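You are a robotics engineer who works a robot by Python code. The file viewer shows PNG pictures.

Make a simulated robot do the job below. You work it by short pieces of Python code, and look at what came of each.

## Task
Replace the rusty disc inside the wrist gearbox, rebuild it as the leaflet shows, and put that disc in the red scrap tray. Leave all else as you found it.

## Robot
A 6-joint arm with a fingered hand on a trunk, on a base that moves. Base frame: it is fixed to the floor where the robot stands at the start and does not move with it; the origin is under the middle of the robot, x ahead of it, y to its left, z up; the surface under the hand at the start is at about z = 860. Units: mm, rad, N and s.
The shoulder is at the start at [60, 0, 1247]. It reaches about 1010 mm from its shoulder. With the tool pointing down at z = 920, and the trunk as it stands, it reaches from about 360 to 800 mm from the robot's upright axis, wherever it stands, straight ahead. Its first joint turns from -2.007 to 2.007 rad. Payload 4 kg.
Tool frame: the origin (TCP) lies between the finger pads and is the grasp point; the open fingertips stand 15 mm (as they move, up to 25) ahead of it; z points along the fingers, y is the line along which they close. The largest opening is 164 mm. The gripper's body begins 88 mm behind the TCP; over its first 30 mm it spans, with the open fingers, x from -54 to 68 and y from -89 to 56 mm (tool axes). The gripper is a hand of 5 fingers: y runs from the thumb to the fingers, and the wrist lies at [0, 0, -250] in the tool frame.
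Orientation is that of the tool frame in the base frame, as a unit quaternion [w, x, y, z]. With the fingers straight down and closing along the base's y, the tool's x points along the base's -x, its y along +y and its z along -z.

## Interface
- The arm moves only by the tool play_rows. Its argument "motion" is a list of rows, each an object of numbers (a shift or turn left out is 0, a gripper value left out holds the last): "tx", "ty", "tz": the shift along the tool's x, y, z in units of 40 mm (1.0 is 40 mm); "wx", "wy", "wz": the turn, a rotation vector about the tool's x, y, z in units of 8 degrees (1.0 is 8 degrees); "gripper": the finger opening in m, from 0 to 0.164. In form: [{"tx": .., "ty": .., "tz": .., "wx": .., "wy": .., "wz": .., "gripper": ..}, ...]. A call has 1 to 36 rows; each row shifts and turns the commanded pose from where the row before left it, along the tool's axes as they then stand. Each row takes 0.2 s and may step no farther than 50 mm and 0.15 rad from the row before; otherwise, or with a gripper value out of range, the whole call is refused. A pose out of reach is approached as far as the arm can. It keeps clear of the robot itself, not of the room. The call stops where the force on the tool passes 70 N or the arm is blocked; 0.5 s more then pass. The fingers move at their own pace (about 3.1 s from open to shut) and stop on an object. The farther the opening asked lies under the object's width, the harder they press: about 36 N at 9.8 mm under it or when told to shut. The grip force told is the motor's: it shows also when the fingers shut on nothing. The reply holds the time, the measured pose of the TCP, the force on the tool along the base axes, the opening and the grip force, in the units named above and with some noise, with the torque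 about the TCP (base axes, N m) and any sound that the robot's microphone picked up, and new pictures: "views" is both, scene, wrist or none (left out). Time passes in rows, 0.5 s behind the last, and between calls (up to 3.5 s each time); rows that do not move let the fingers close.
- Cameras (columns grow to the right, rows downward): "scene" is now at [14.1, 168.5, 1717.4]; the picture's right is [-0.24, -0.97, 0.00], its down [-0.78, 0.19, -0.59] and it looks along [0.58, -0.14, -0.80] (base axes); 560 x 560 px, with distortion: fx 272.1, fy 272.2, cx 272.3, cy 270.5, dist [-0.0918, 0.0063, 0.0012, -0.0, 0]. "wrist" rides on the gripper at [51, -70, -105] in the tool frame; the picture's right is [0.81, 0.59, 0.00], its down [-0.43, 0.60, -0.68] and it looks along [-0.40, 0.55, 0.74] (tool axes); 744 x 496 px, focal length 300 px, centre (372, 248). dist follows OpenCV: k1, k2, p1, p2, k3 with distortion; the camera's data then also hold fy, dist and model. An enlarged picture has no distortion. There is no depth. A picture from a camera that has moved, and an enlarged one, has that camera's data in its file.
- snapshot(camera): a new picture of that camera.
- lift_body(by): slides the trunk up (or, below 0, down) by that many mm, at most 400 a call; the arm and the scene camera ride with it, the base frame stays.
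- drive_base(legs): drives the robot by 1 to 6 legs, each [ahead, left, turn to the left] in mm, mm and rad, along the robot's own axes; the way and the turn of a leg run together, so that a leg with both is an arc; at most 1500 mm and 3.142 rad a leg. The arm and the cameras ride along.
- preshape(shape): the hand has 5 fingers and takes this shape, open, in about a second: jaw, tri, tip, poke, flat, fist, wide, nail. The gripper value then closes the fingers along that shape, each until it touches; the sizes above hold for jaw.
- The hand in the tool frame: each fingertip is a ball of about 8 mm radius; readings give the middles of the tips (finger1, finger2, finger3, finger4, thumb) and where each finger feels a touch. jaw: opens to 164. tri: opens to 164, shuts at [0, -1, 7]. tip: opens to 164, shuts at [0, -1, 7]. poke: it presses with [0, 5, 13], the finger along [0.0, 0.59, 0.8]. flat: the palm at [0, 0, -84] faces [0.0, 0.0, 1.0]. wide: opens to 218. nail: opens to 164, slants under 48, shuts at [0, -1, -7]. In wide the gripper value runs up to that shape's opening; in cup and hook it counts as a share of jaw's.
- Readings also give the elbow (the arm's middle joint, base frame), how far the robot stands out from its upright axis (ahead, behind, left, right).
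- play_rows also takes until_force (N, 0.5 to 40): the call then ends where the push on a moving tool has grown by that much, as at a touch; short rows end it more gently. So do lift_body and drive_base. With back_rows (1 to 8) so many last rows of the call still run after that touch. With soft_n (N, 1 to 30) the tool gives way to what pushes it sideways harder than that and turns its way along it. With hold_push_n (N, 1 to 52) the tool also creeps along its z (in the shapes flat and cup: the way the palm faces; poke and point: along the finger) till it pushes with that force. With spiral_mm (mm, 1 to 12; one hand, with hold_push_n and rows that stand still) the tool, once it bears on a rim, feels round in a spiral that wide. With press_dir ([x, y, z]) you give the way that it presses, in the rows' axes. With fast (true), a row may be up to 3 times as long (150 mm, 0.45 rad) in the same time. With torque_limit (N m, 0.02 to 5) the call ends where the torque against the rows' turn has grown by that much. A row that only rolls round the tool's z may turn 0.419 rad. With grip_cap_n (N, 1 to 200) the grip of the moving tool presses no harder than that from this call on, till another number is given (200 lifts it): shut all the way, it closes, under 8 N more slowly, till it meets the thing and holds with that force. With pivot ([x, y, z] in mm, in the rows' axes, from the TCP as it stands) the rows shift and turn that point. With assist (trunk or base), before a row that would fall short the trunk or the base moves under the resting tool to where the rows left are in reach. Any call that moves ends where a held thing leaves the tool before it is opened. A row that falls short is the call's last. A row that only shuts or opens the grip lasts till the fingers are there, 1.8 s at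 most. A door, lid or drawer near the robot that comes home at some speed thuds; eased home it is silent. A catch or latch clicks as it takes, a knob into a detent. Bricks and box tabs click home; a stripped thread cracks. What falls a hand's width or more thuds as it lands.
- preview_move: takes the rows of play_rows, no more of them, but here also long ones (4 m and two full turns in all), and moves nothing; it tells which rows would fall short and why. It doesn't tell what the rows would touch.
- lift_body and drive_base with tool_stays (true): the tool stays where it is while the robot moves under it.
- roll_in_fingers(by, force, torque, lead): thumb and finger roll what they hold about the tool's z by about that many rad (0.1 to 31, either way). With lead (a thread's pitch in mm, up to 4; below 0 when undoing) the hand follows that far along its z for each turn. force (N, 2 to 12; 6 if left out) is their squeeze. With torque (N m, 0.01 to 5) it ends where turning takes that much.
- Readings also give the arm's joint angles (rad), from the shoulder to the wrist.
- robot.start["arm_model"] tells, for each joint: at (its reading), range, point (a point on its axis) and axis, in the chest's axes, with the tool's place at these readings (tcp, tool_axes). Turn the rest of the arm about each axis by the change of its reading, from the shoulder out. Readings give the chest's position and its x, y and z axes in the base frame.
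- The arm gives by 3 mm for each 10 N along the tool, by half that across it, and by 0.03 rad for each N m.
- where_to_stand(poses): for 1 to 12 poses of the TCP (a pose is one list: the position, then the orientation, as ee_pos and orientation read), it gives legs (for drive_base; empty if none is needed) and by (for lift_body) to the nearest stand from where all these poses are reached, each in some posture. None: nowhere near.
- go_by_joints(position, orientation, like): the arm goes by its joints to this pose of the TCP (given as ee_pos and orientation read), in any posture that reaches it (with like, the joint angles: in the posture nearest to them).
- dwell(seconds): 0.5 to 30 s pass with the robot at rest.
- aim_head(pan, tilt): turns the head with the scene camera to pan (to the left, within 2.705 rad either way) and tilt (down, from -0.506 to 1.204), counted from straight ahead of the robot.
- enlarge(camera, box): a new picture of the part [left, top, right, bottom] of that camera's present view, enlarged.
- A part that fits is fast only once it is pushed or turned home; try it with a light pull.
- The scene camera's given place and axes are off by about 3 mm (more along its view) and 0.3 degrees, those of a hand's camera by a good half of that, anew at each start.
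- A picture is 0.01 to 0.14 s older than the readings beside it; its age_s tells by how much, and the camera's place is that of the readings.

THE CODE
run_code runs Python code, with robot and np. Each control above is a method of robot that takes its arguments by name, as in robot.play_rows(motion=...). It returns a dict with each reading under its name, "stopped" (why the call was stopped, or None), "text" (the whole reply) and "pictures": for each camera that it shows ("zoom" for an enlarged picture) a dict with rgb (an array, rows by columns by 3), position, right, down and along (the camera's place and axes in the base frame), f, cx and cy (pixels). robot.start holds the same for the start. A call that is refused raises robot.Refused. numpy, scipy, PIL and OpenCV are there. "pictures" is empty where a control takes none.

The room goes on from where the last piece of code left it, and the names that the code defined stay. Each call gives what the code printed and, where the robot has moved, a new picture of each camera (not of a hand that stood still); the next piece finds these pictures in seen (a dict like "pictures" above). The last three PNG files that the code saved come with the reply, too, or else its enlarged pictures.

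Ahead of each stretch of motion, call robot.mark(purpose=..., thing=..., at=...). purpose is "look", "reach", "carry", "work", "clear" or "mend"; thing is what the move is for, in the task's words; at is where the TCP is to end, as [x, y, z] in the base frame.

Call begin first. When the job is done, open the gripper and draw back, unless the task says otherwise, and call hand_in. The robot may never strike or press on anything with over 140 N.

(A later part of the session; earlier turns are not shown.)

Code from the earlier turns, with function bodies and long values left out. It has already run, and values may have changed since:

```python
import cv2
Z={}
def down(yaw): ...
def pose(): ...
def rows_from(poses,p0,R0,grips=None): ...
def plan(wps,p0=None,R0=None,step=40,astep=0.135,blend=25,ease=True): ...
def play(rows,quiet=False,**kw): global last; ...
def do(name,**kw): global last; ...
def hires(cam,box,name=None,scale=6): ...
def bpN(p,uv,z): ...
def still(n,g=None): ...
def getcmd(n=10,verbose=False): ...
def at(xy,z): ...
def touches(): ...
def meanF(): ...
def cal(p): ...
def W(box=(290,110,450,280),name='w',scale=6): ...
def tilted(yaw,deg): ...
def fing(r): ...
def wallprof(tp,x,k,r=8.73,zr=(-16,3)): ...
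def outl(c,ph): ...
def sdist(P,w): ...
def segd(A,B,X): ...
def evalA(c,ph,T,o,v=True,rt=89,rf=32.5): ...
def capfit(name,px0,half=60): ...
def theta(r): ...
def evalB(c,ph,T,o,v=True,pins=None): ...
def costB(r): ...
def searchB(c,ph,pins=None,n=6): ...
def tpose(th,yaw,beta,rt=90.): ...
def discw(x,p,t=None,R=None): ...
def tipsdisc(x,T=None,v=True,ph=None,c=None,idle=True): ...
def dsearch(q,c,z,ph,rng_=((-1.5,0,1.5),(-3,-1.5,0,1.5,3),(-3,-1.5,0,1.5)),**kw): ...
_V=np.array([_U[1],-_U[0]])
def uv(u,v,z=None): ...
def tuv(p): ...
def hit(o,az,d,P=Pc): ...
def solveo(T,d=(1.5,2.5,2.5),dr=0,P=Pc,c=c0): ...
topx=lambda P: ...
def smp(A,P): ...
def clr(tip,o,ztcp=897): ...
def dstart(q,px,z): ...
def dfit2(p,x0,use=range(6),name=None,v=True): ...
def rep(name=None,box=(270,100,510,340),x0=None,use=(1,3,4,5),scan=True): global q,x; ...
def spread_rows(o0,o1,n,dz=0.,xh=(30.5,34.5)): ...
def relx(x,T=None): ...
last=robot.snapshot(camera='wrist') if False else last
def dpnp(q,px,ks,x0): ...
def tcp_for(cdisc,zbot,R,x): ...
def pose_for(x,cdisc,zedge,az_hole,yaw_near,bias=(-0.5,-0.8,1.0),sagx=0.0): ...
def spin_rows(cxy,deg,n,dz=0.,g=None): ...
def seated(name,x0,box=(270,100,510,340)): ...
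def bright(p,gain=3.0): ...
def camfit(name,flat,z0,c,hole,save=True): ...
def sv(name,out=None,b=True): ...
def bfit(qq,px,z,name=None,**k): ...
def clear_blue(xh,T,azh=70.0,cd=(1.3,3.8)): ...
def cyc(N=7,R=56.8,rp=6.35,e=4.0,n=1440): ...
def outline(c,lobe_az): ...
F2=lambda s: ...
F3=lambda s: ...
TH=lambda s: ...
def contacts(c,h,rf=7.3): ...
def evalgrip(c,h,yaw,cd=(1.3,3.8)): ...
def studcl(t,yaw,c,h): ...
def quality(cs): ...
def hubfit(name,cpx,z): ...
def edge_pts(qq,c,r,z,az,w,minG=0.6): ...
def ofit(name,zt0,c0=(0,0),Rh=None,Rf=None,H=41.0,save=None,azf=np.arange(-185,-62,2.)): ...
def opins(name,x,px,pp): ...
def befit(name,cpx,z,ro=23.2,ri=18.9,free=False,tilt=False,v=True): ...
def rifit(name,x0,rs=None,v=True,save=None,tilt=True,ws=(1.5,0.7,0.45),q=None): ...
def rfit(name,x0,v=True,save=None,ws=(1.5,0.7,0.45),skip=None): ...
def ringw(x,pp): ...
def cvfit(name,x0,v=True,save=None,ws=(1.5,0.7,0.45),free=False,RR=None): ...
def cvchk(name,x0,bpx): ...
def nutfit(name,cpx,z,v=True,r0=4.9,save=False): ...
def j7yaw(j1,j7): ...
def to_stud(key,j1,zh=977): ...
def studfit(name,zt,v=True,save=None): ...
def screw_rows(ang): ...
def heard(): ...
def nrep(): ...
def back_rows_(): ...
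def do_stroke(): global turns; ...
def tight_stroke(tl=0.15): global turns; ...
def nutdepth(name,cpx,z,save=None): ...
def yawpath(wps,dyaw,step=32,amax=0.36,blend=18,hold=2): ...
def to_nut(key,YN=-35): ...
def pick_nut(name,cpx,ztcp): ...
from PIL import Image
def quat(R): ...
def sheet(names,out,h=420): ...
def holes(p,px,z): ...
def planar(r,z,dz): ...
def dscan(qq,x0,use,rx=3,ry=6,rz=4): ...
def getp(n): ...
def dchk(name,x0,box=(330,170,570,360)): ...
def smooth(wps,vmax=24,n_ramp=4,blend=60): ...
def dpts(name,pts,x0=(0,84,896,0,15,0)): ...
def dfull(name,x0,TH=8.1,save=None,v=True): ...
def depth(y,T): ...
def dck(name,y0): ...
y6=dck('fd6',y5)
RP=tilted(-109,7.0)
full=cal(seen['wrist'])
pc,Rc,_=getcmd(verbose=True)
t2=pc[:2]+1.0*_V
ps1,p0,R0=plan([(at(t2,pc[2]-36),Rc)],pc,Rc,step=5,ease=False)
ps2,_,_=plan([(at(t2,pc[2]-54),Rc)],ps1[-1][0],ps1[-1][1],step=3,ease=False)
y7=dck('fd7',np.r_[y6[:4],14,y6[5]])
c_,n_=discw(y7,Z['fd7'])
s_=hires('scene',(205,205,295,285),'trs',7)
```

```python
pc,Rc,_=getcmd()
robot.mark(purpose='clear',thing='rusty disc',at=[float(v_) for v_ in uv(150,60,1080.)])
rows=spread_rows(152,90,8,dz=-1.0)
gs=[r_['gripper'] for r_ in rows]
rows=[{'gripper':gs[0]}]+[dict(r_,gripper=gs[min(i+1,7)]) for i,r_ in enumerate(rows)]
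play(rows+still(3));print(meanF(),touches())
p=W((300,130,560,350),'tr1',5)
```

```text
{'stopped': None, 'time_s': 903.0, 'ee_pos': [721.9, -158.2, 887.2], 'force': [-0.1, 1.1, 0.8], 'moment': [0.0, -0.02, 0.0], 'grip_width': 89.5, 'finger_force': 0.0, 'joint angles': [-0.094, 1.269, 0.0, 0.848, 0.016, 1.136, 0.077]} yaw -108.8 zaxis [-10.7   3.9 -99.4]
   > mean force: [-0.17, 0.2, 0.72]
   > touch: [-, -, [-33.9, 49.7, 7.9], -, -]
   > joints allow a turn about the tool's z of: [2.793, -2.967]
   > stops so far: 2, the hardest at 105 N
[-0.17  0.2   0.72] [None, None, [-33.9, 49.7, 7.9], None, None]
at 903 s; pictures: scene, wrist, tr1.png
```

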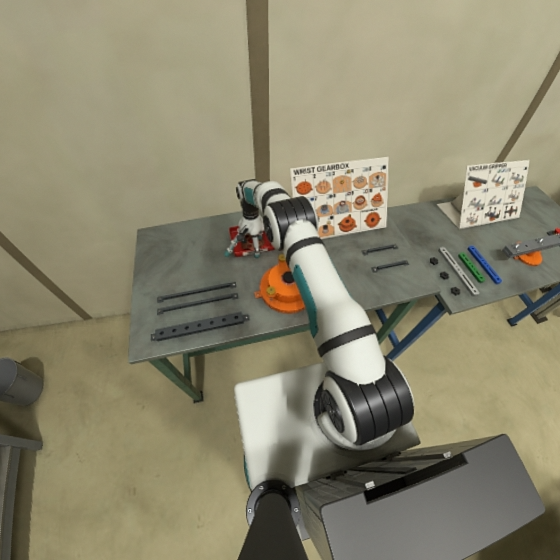

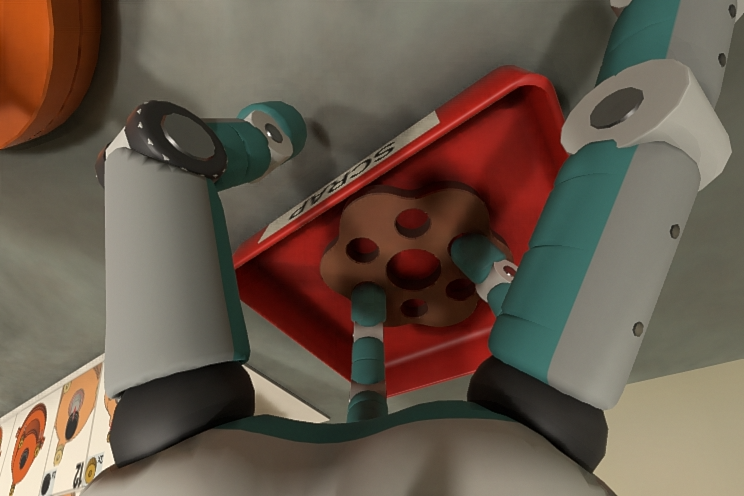

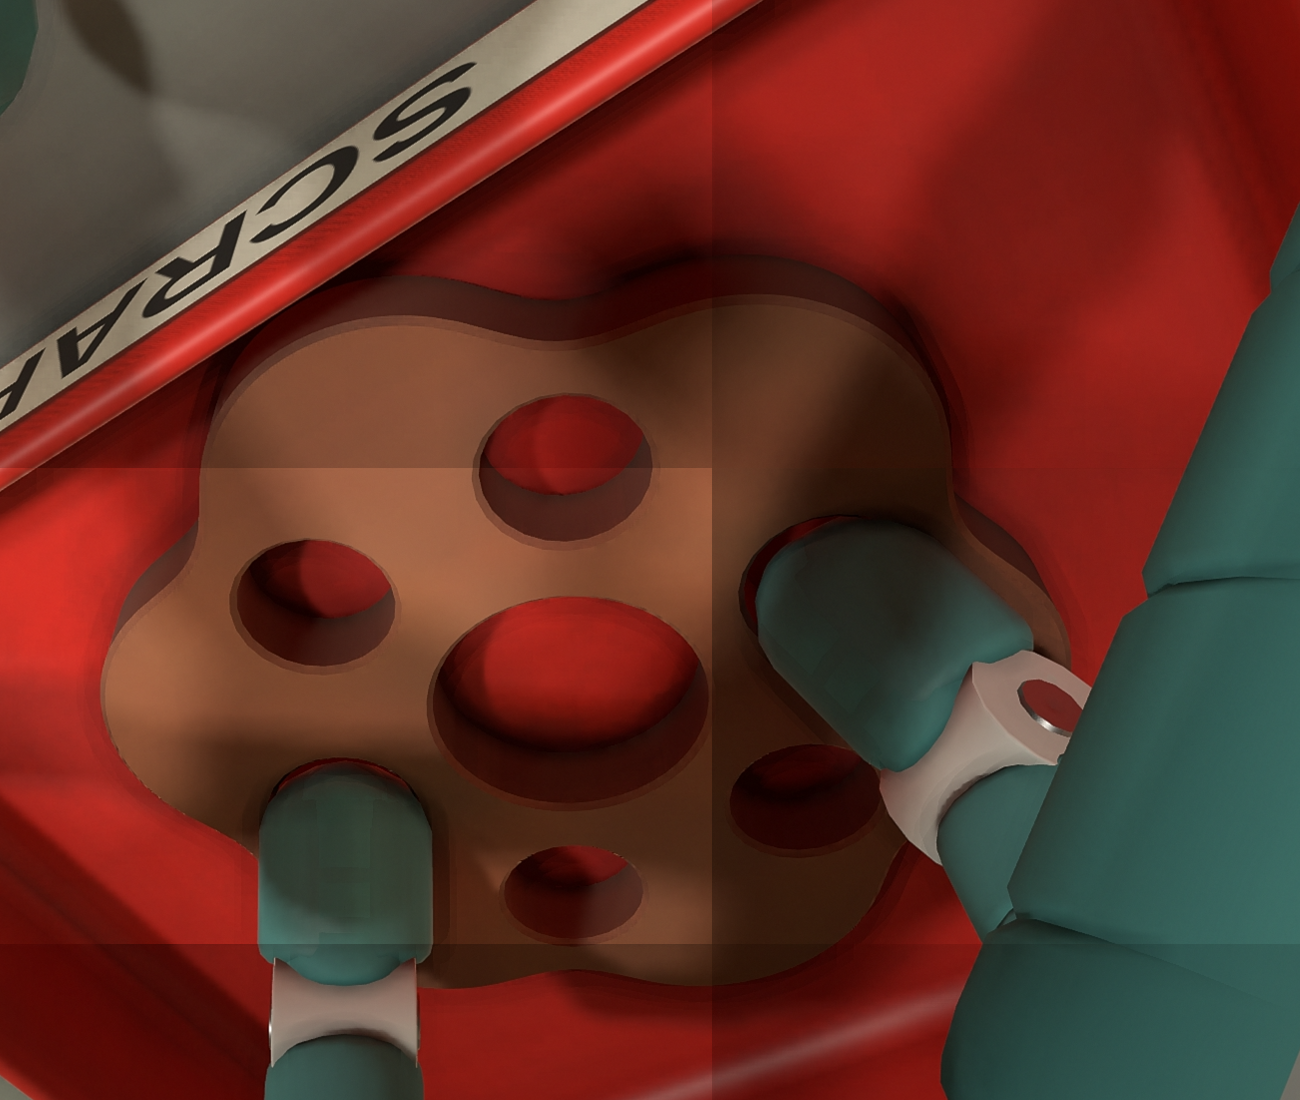

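```python
pc,Rc,_=getcmd()
robot.mark(purpose='clear',thing='rusty disc',at=[float(v_) for v_ in uv(-10,-70,1110.)])
ps1,p0,R0=plan([(at(pc,pc[2]+16),Rc)],pc,Rc,step=8,ease=False)
ps2,_,_=plan([(at(pc[:2]-15*_V,1040),tilted(-109,4.)),(uv(-10,-70,1110),down(-109))],ps1[-1][0],ps1[-1][1],step=36,blend=40)
ps=ps1+ps2
rows=rows_from(ps,p0,R0,[None]*(len(ps1)+2)+[160]*(len(ps2)-2))
pv=robot.preview_move(motion=rows)['text'];print(len(rows),pv[:80])
if pv.startswith('every'): play(rows+still(1))
s_=hires('scene',(210,205,340,325),'end1',7)
l_=hires('scene',(285,150,400,245),'end2',8)
```

```text
15 every row is in reach
fingertips at the last pose, as now bent (base frame): [[4
{'stopped': None, 'time_s': 906.7, 'ee_pos': [423.2, -151.2, 1110.1], 'force': [-0.3, 0.2, -1.0], 'moment': [-0.01, -0.01, -0.02], 'grip_width': 161.7, 'finger_force': 0.1, 'joint angles': [0.059, 0.087, 0.0, 2.196, 0.0, 0.864, -0.07]} yaw -108.6 zaxis [  -0.7   -0.  -100. ]
   > joints allow a turn about the tool's z of: [2.967, -2.967]
   > stops so far: 2, the hardest at 105 N
at 907 s; pictures: scene, wrist, end1.png, end2.png
```

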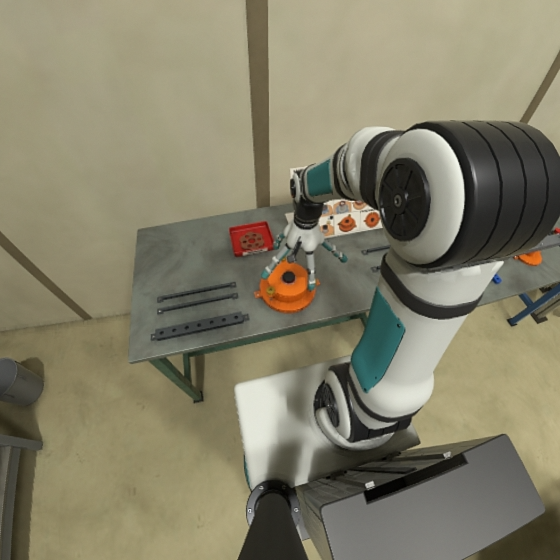

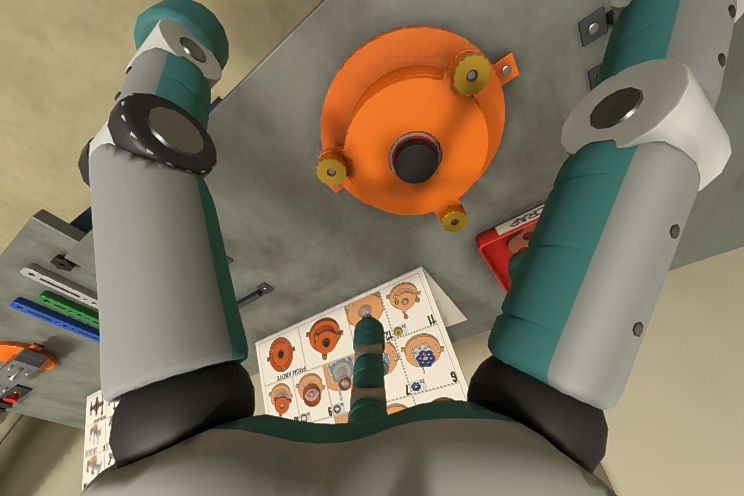

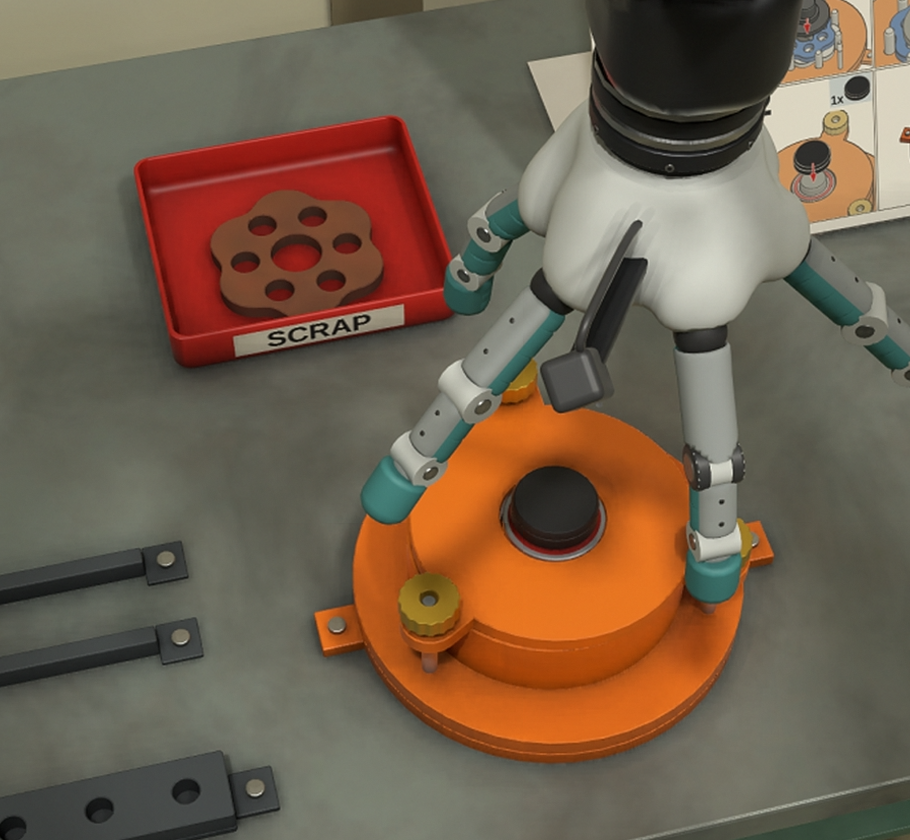

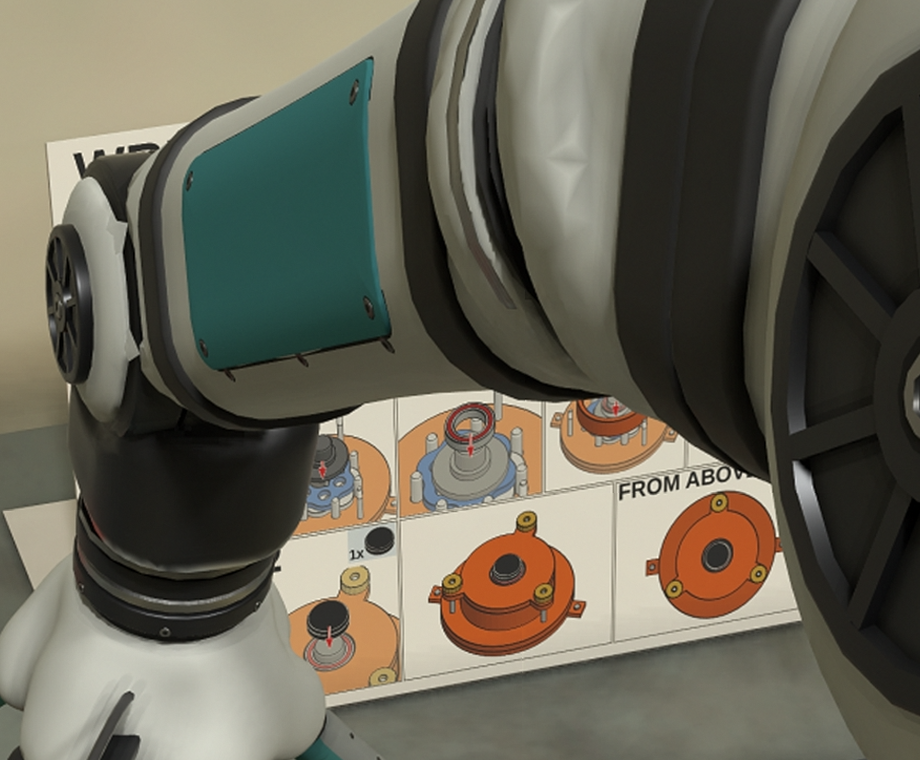

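```python
st=robot.start['pictures']['scene']['rgb']
Image.fromarray(cv2.resize(np.ascontiguousarray(st),None,fx=2,fy=2,interpolation=cv2.INTER_CUBIC)).save('start2.png')
p=W((300,10,540,250),'end3',4)
print(last['text'])
```

```text
time_s: 906.7
ee_pos: [423.2, -151.2, 1110.1]
orientation: [-0.002, 0.812, 0.583, -0.003]
force: [-0.3, 0.2, -1.0]
moment: [-0.01, -0.01, -0.02]
grip_width: 161.7
finger_force: 0.1
shape: nail
fingertips: [[112.7, -37.6, -10.6], [52.6, 70.5, 6.7], [-52.3, 71.6, 7.6], [-113.6, -36.3, -11.0], [0.1, -87.6, 7.2]]
joint angles: [0.059, 0.087, 0.0, 2.196, 0.0, 0.864, -0.07]
elbow: [117.9, -22.1, 1595.2]
joints allow a turn about the tool's z of: [2.967, -2.967]
trunk travel left (down, up): [-775.0, 215.0]
robot x, y, heading: [-3.0, 25.1, -0.34]
stands out: [545.0, 323.0, 320.0, 313.0]
chest position: [-3.3, 24.2, 1245.6]
chest axes: [[0.9434, -0.3317, -0.0009], [0.3317, 0.9434, -0.0008], [0.0011, 0.0004, 1.0]]
head pan, tilt: [-0.241, 0.934]
stops so far: 2, the hardest at 105 N
at 907 s; pictures: start2.png, end3.png
```

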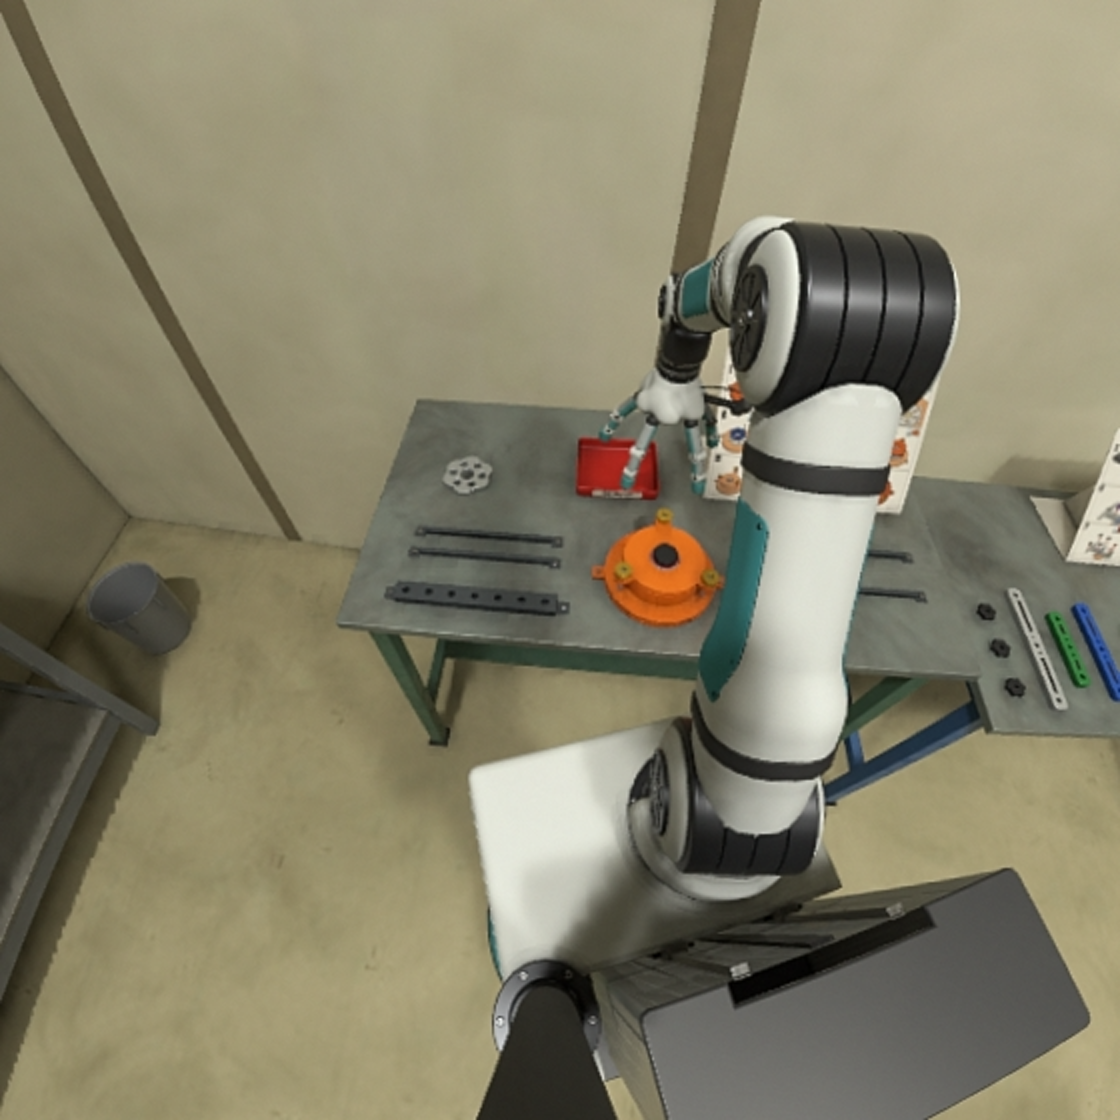

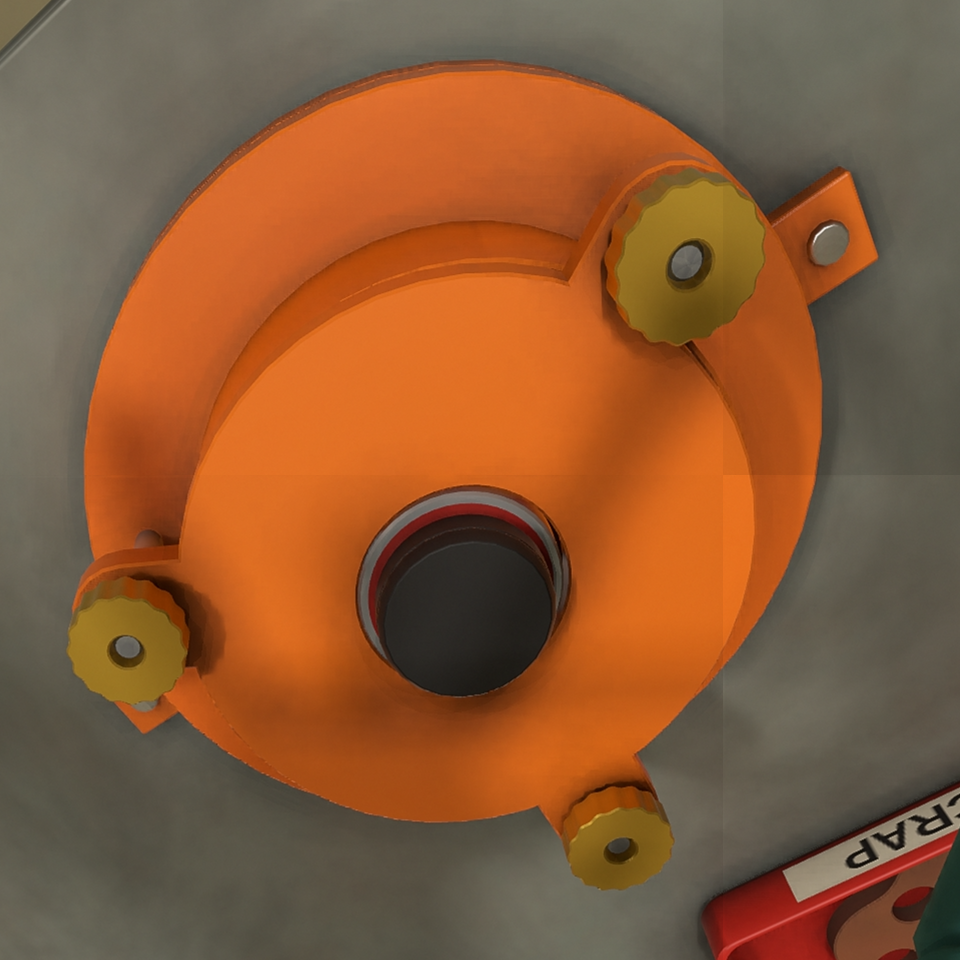

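Request:
hand_in()

```text
Handed in.
```

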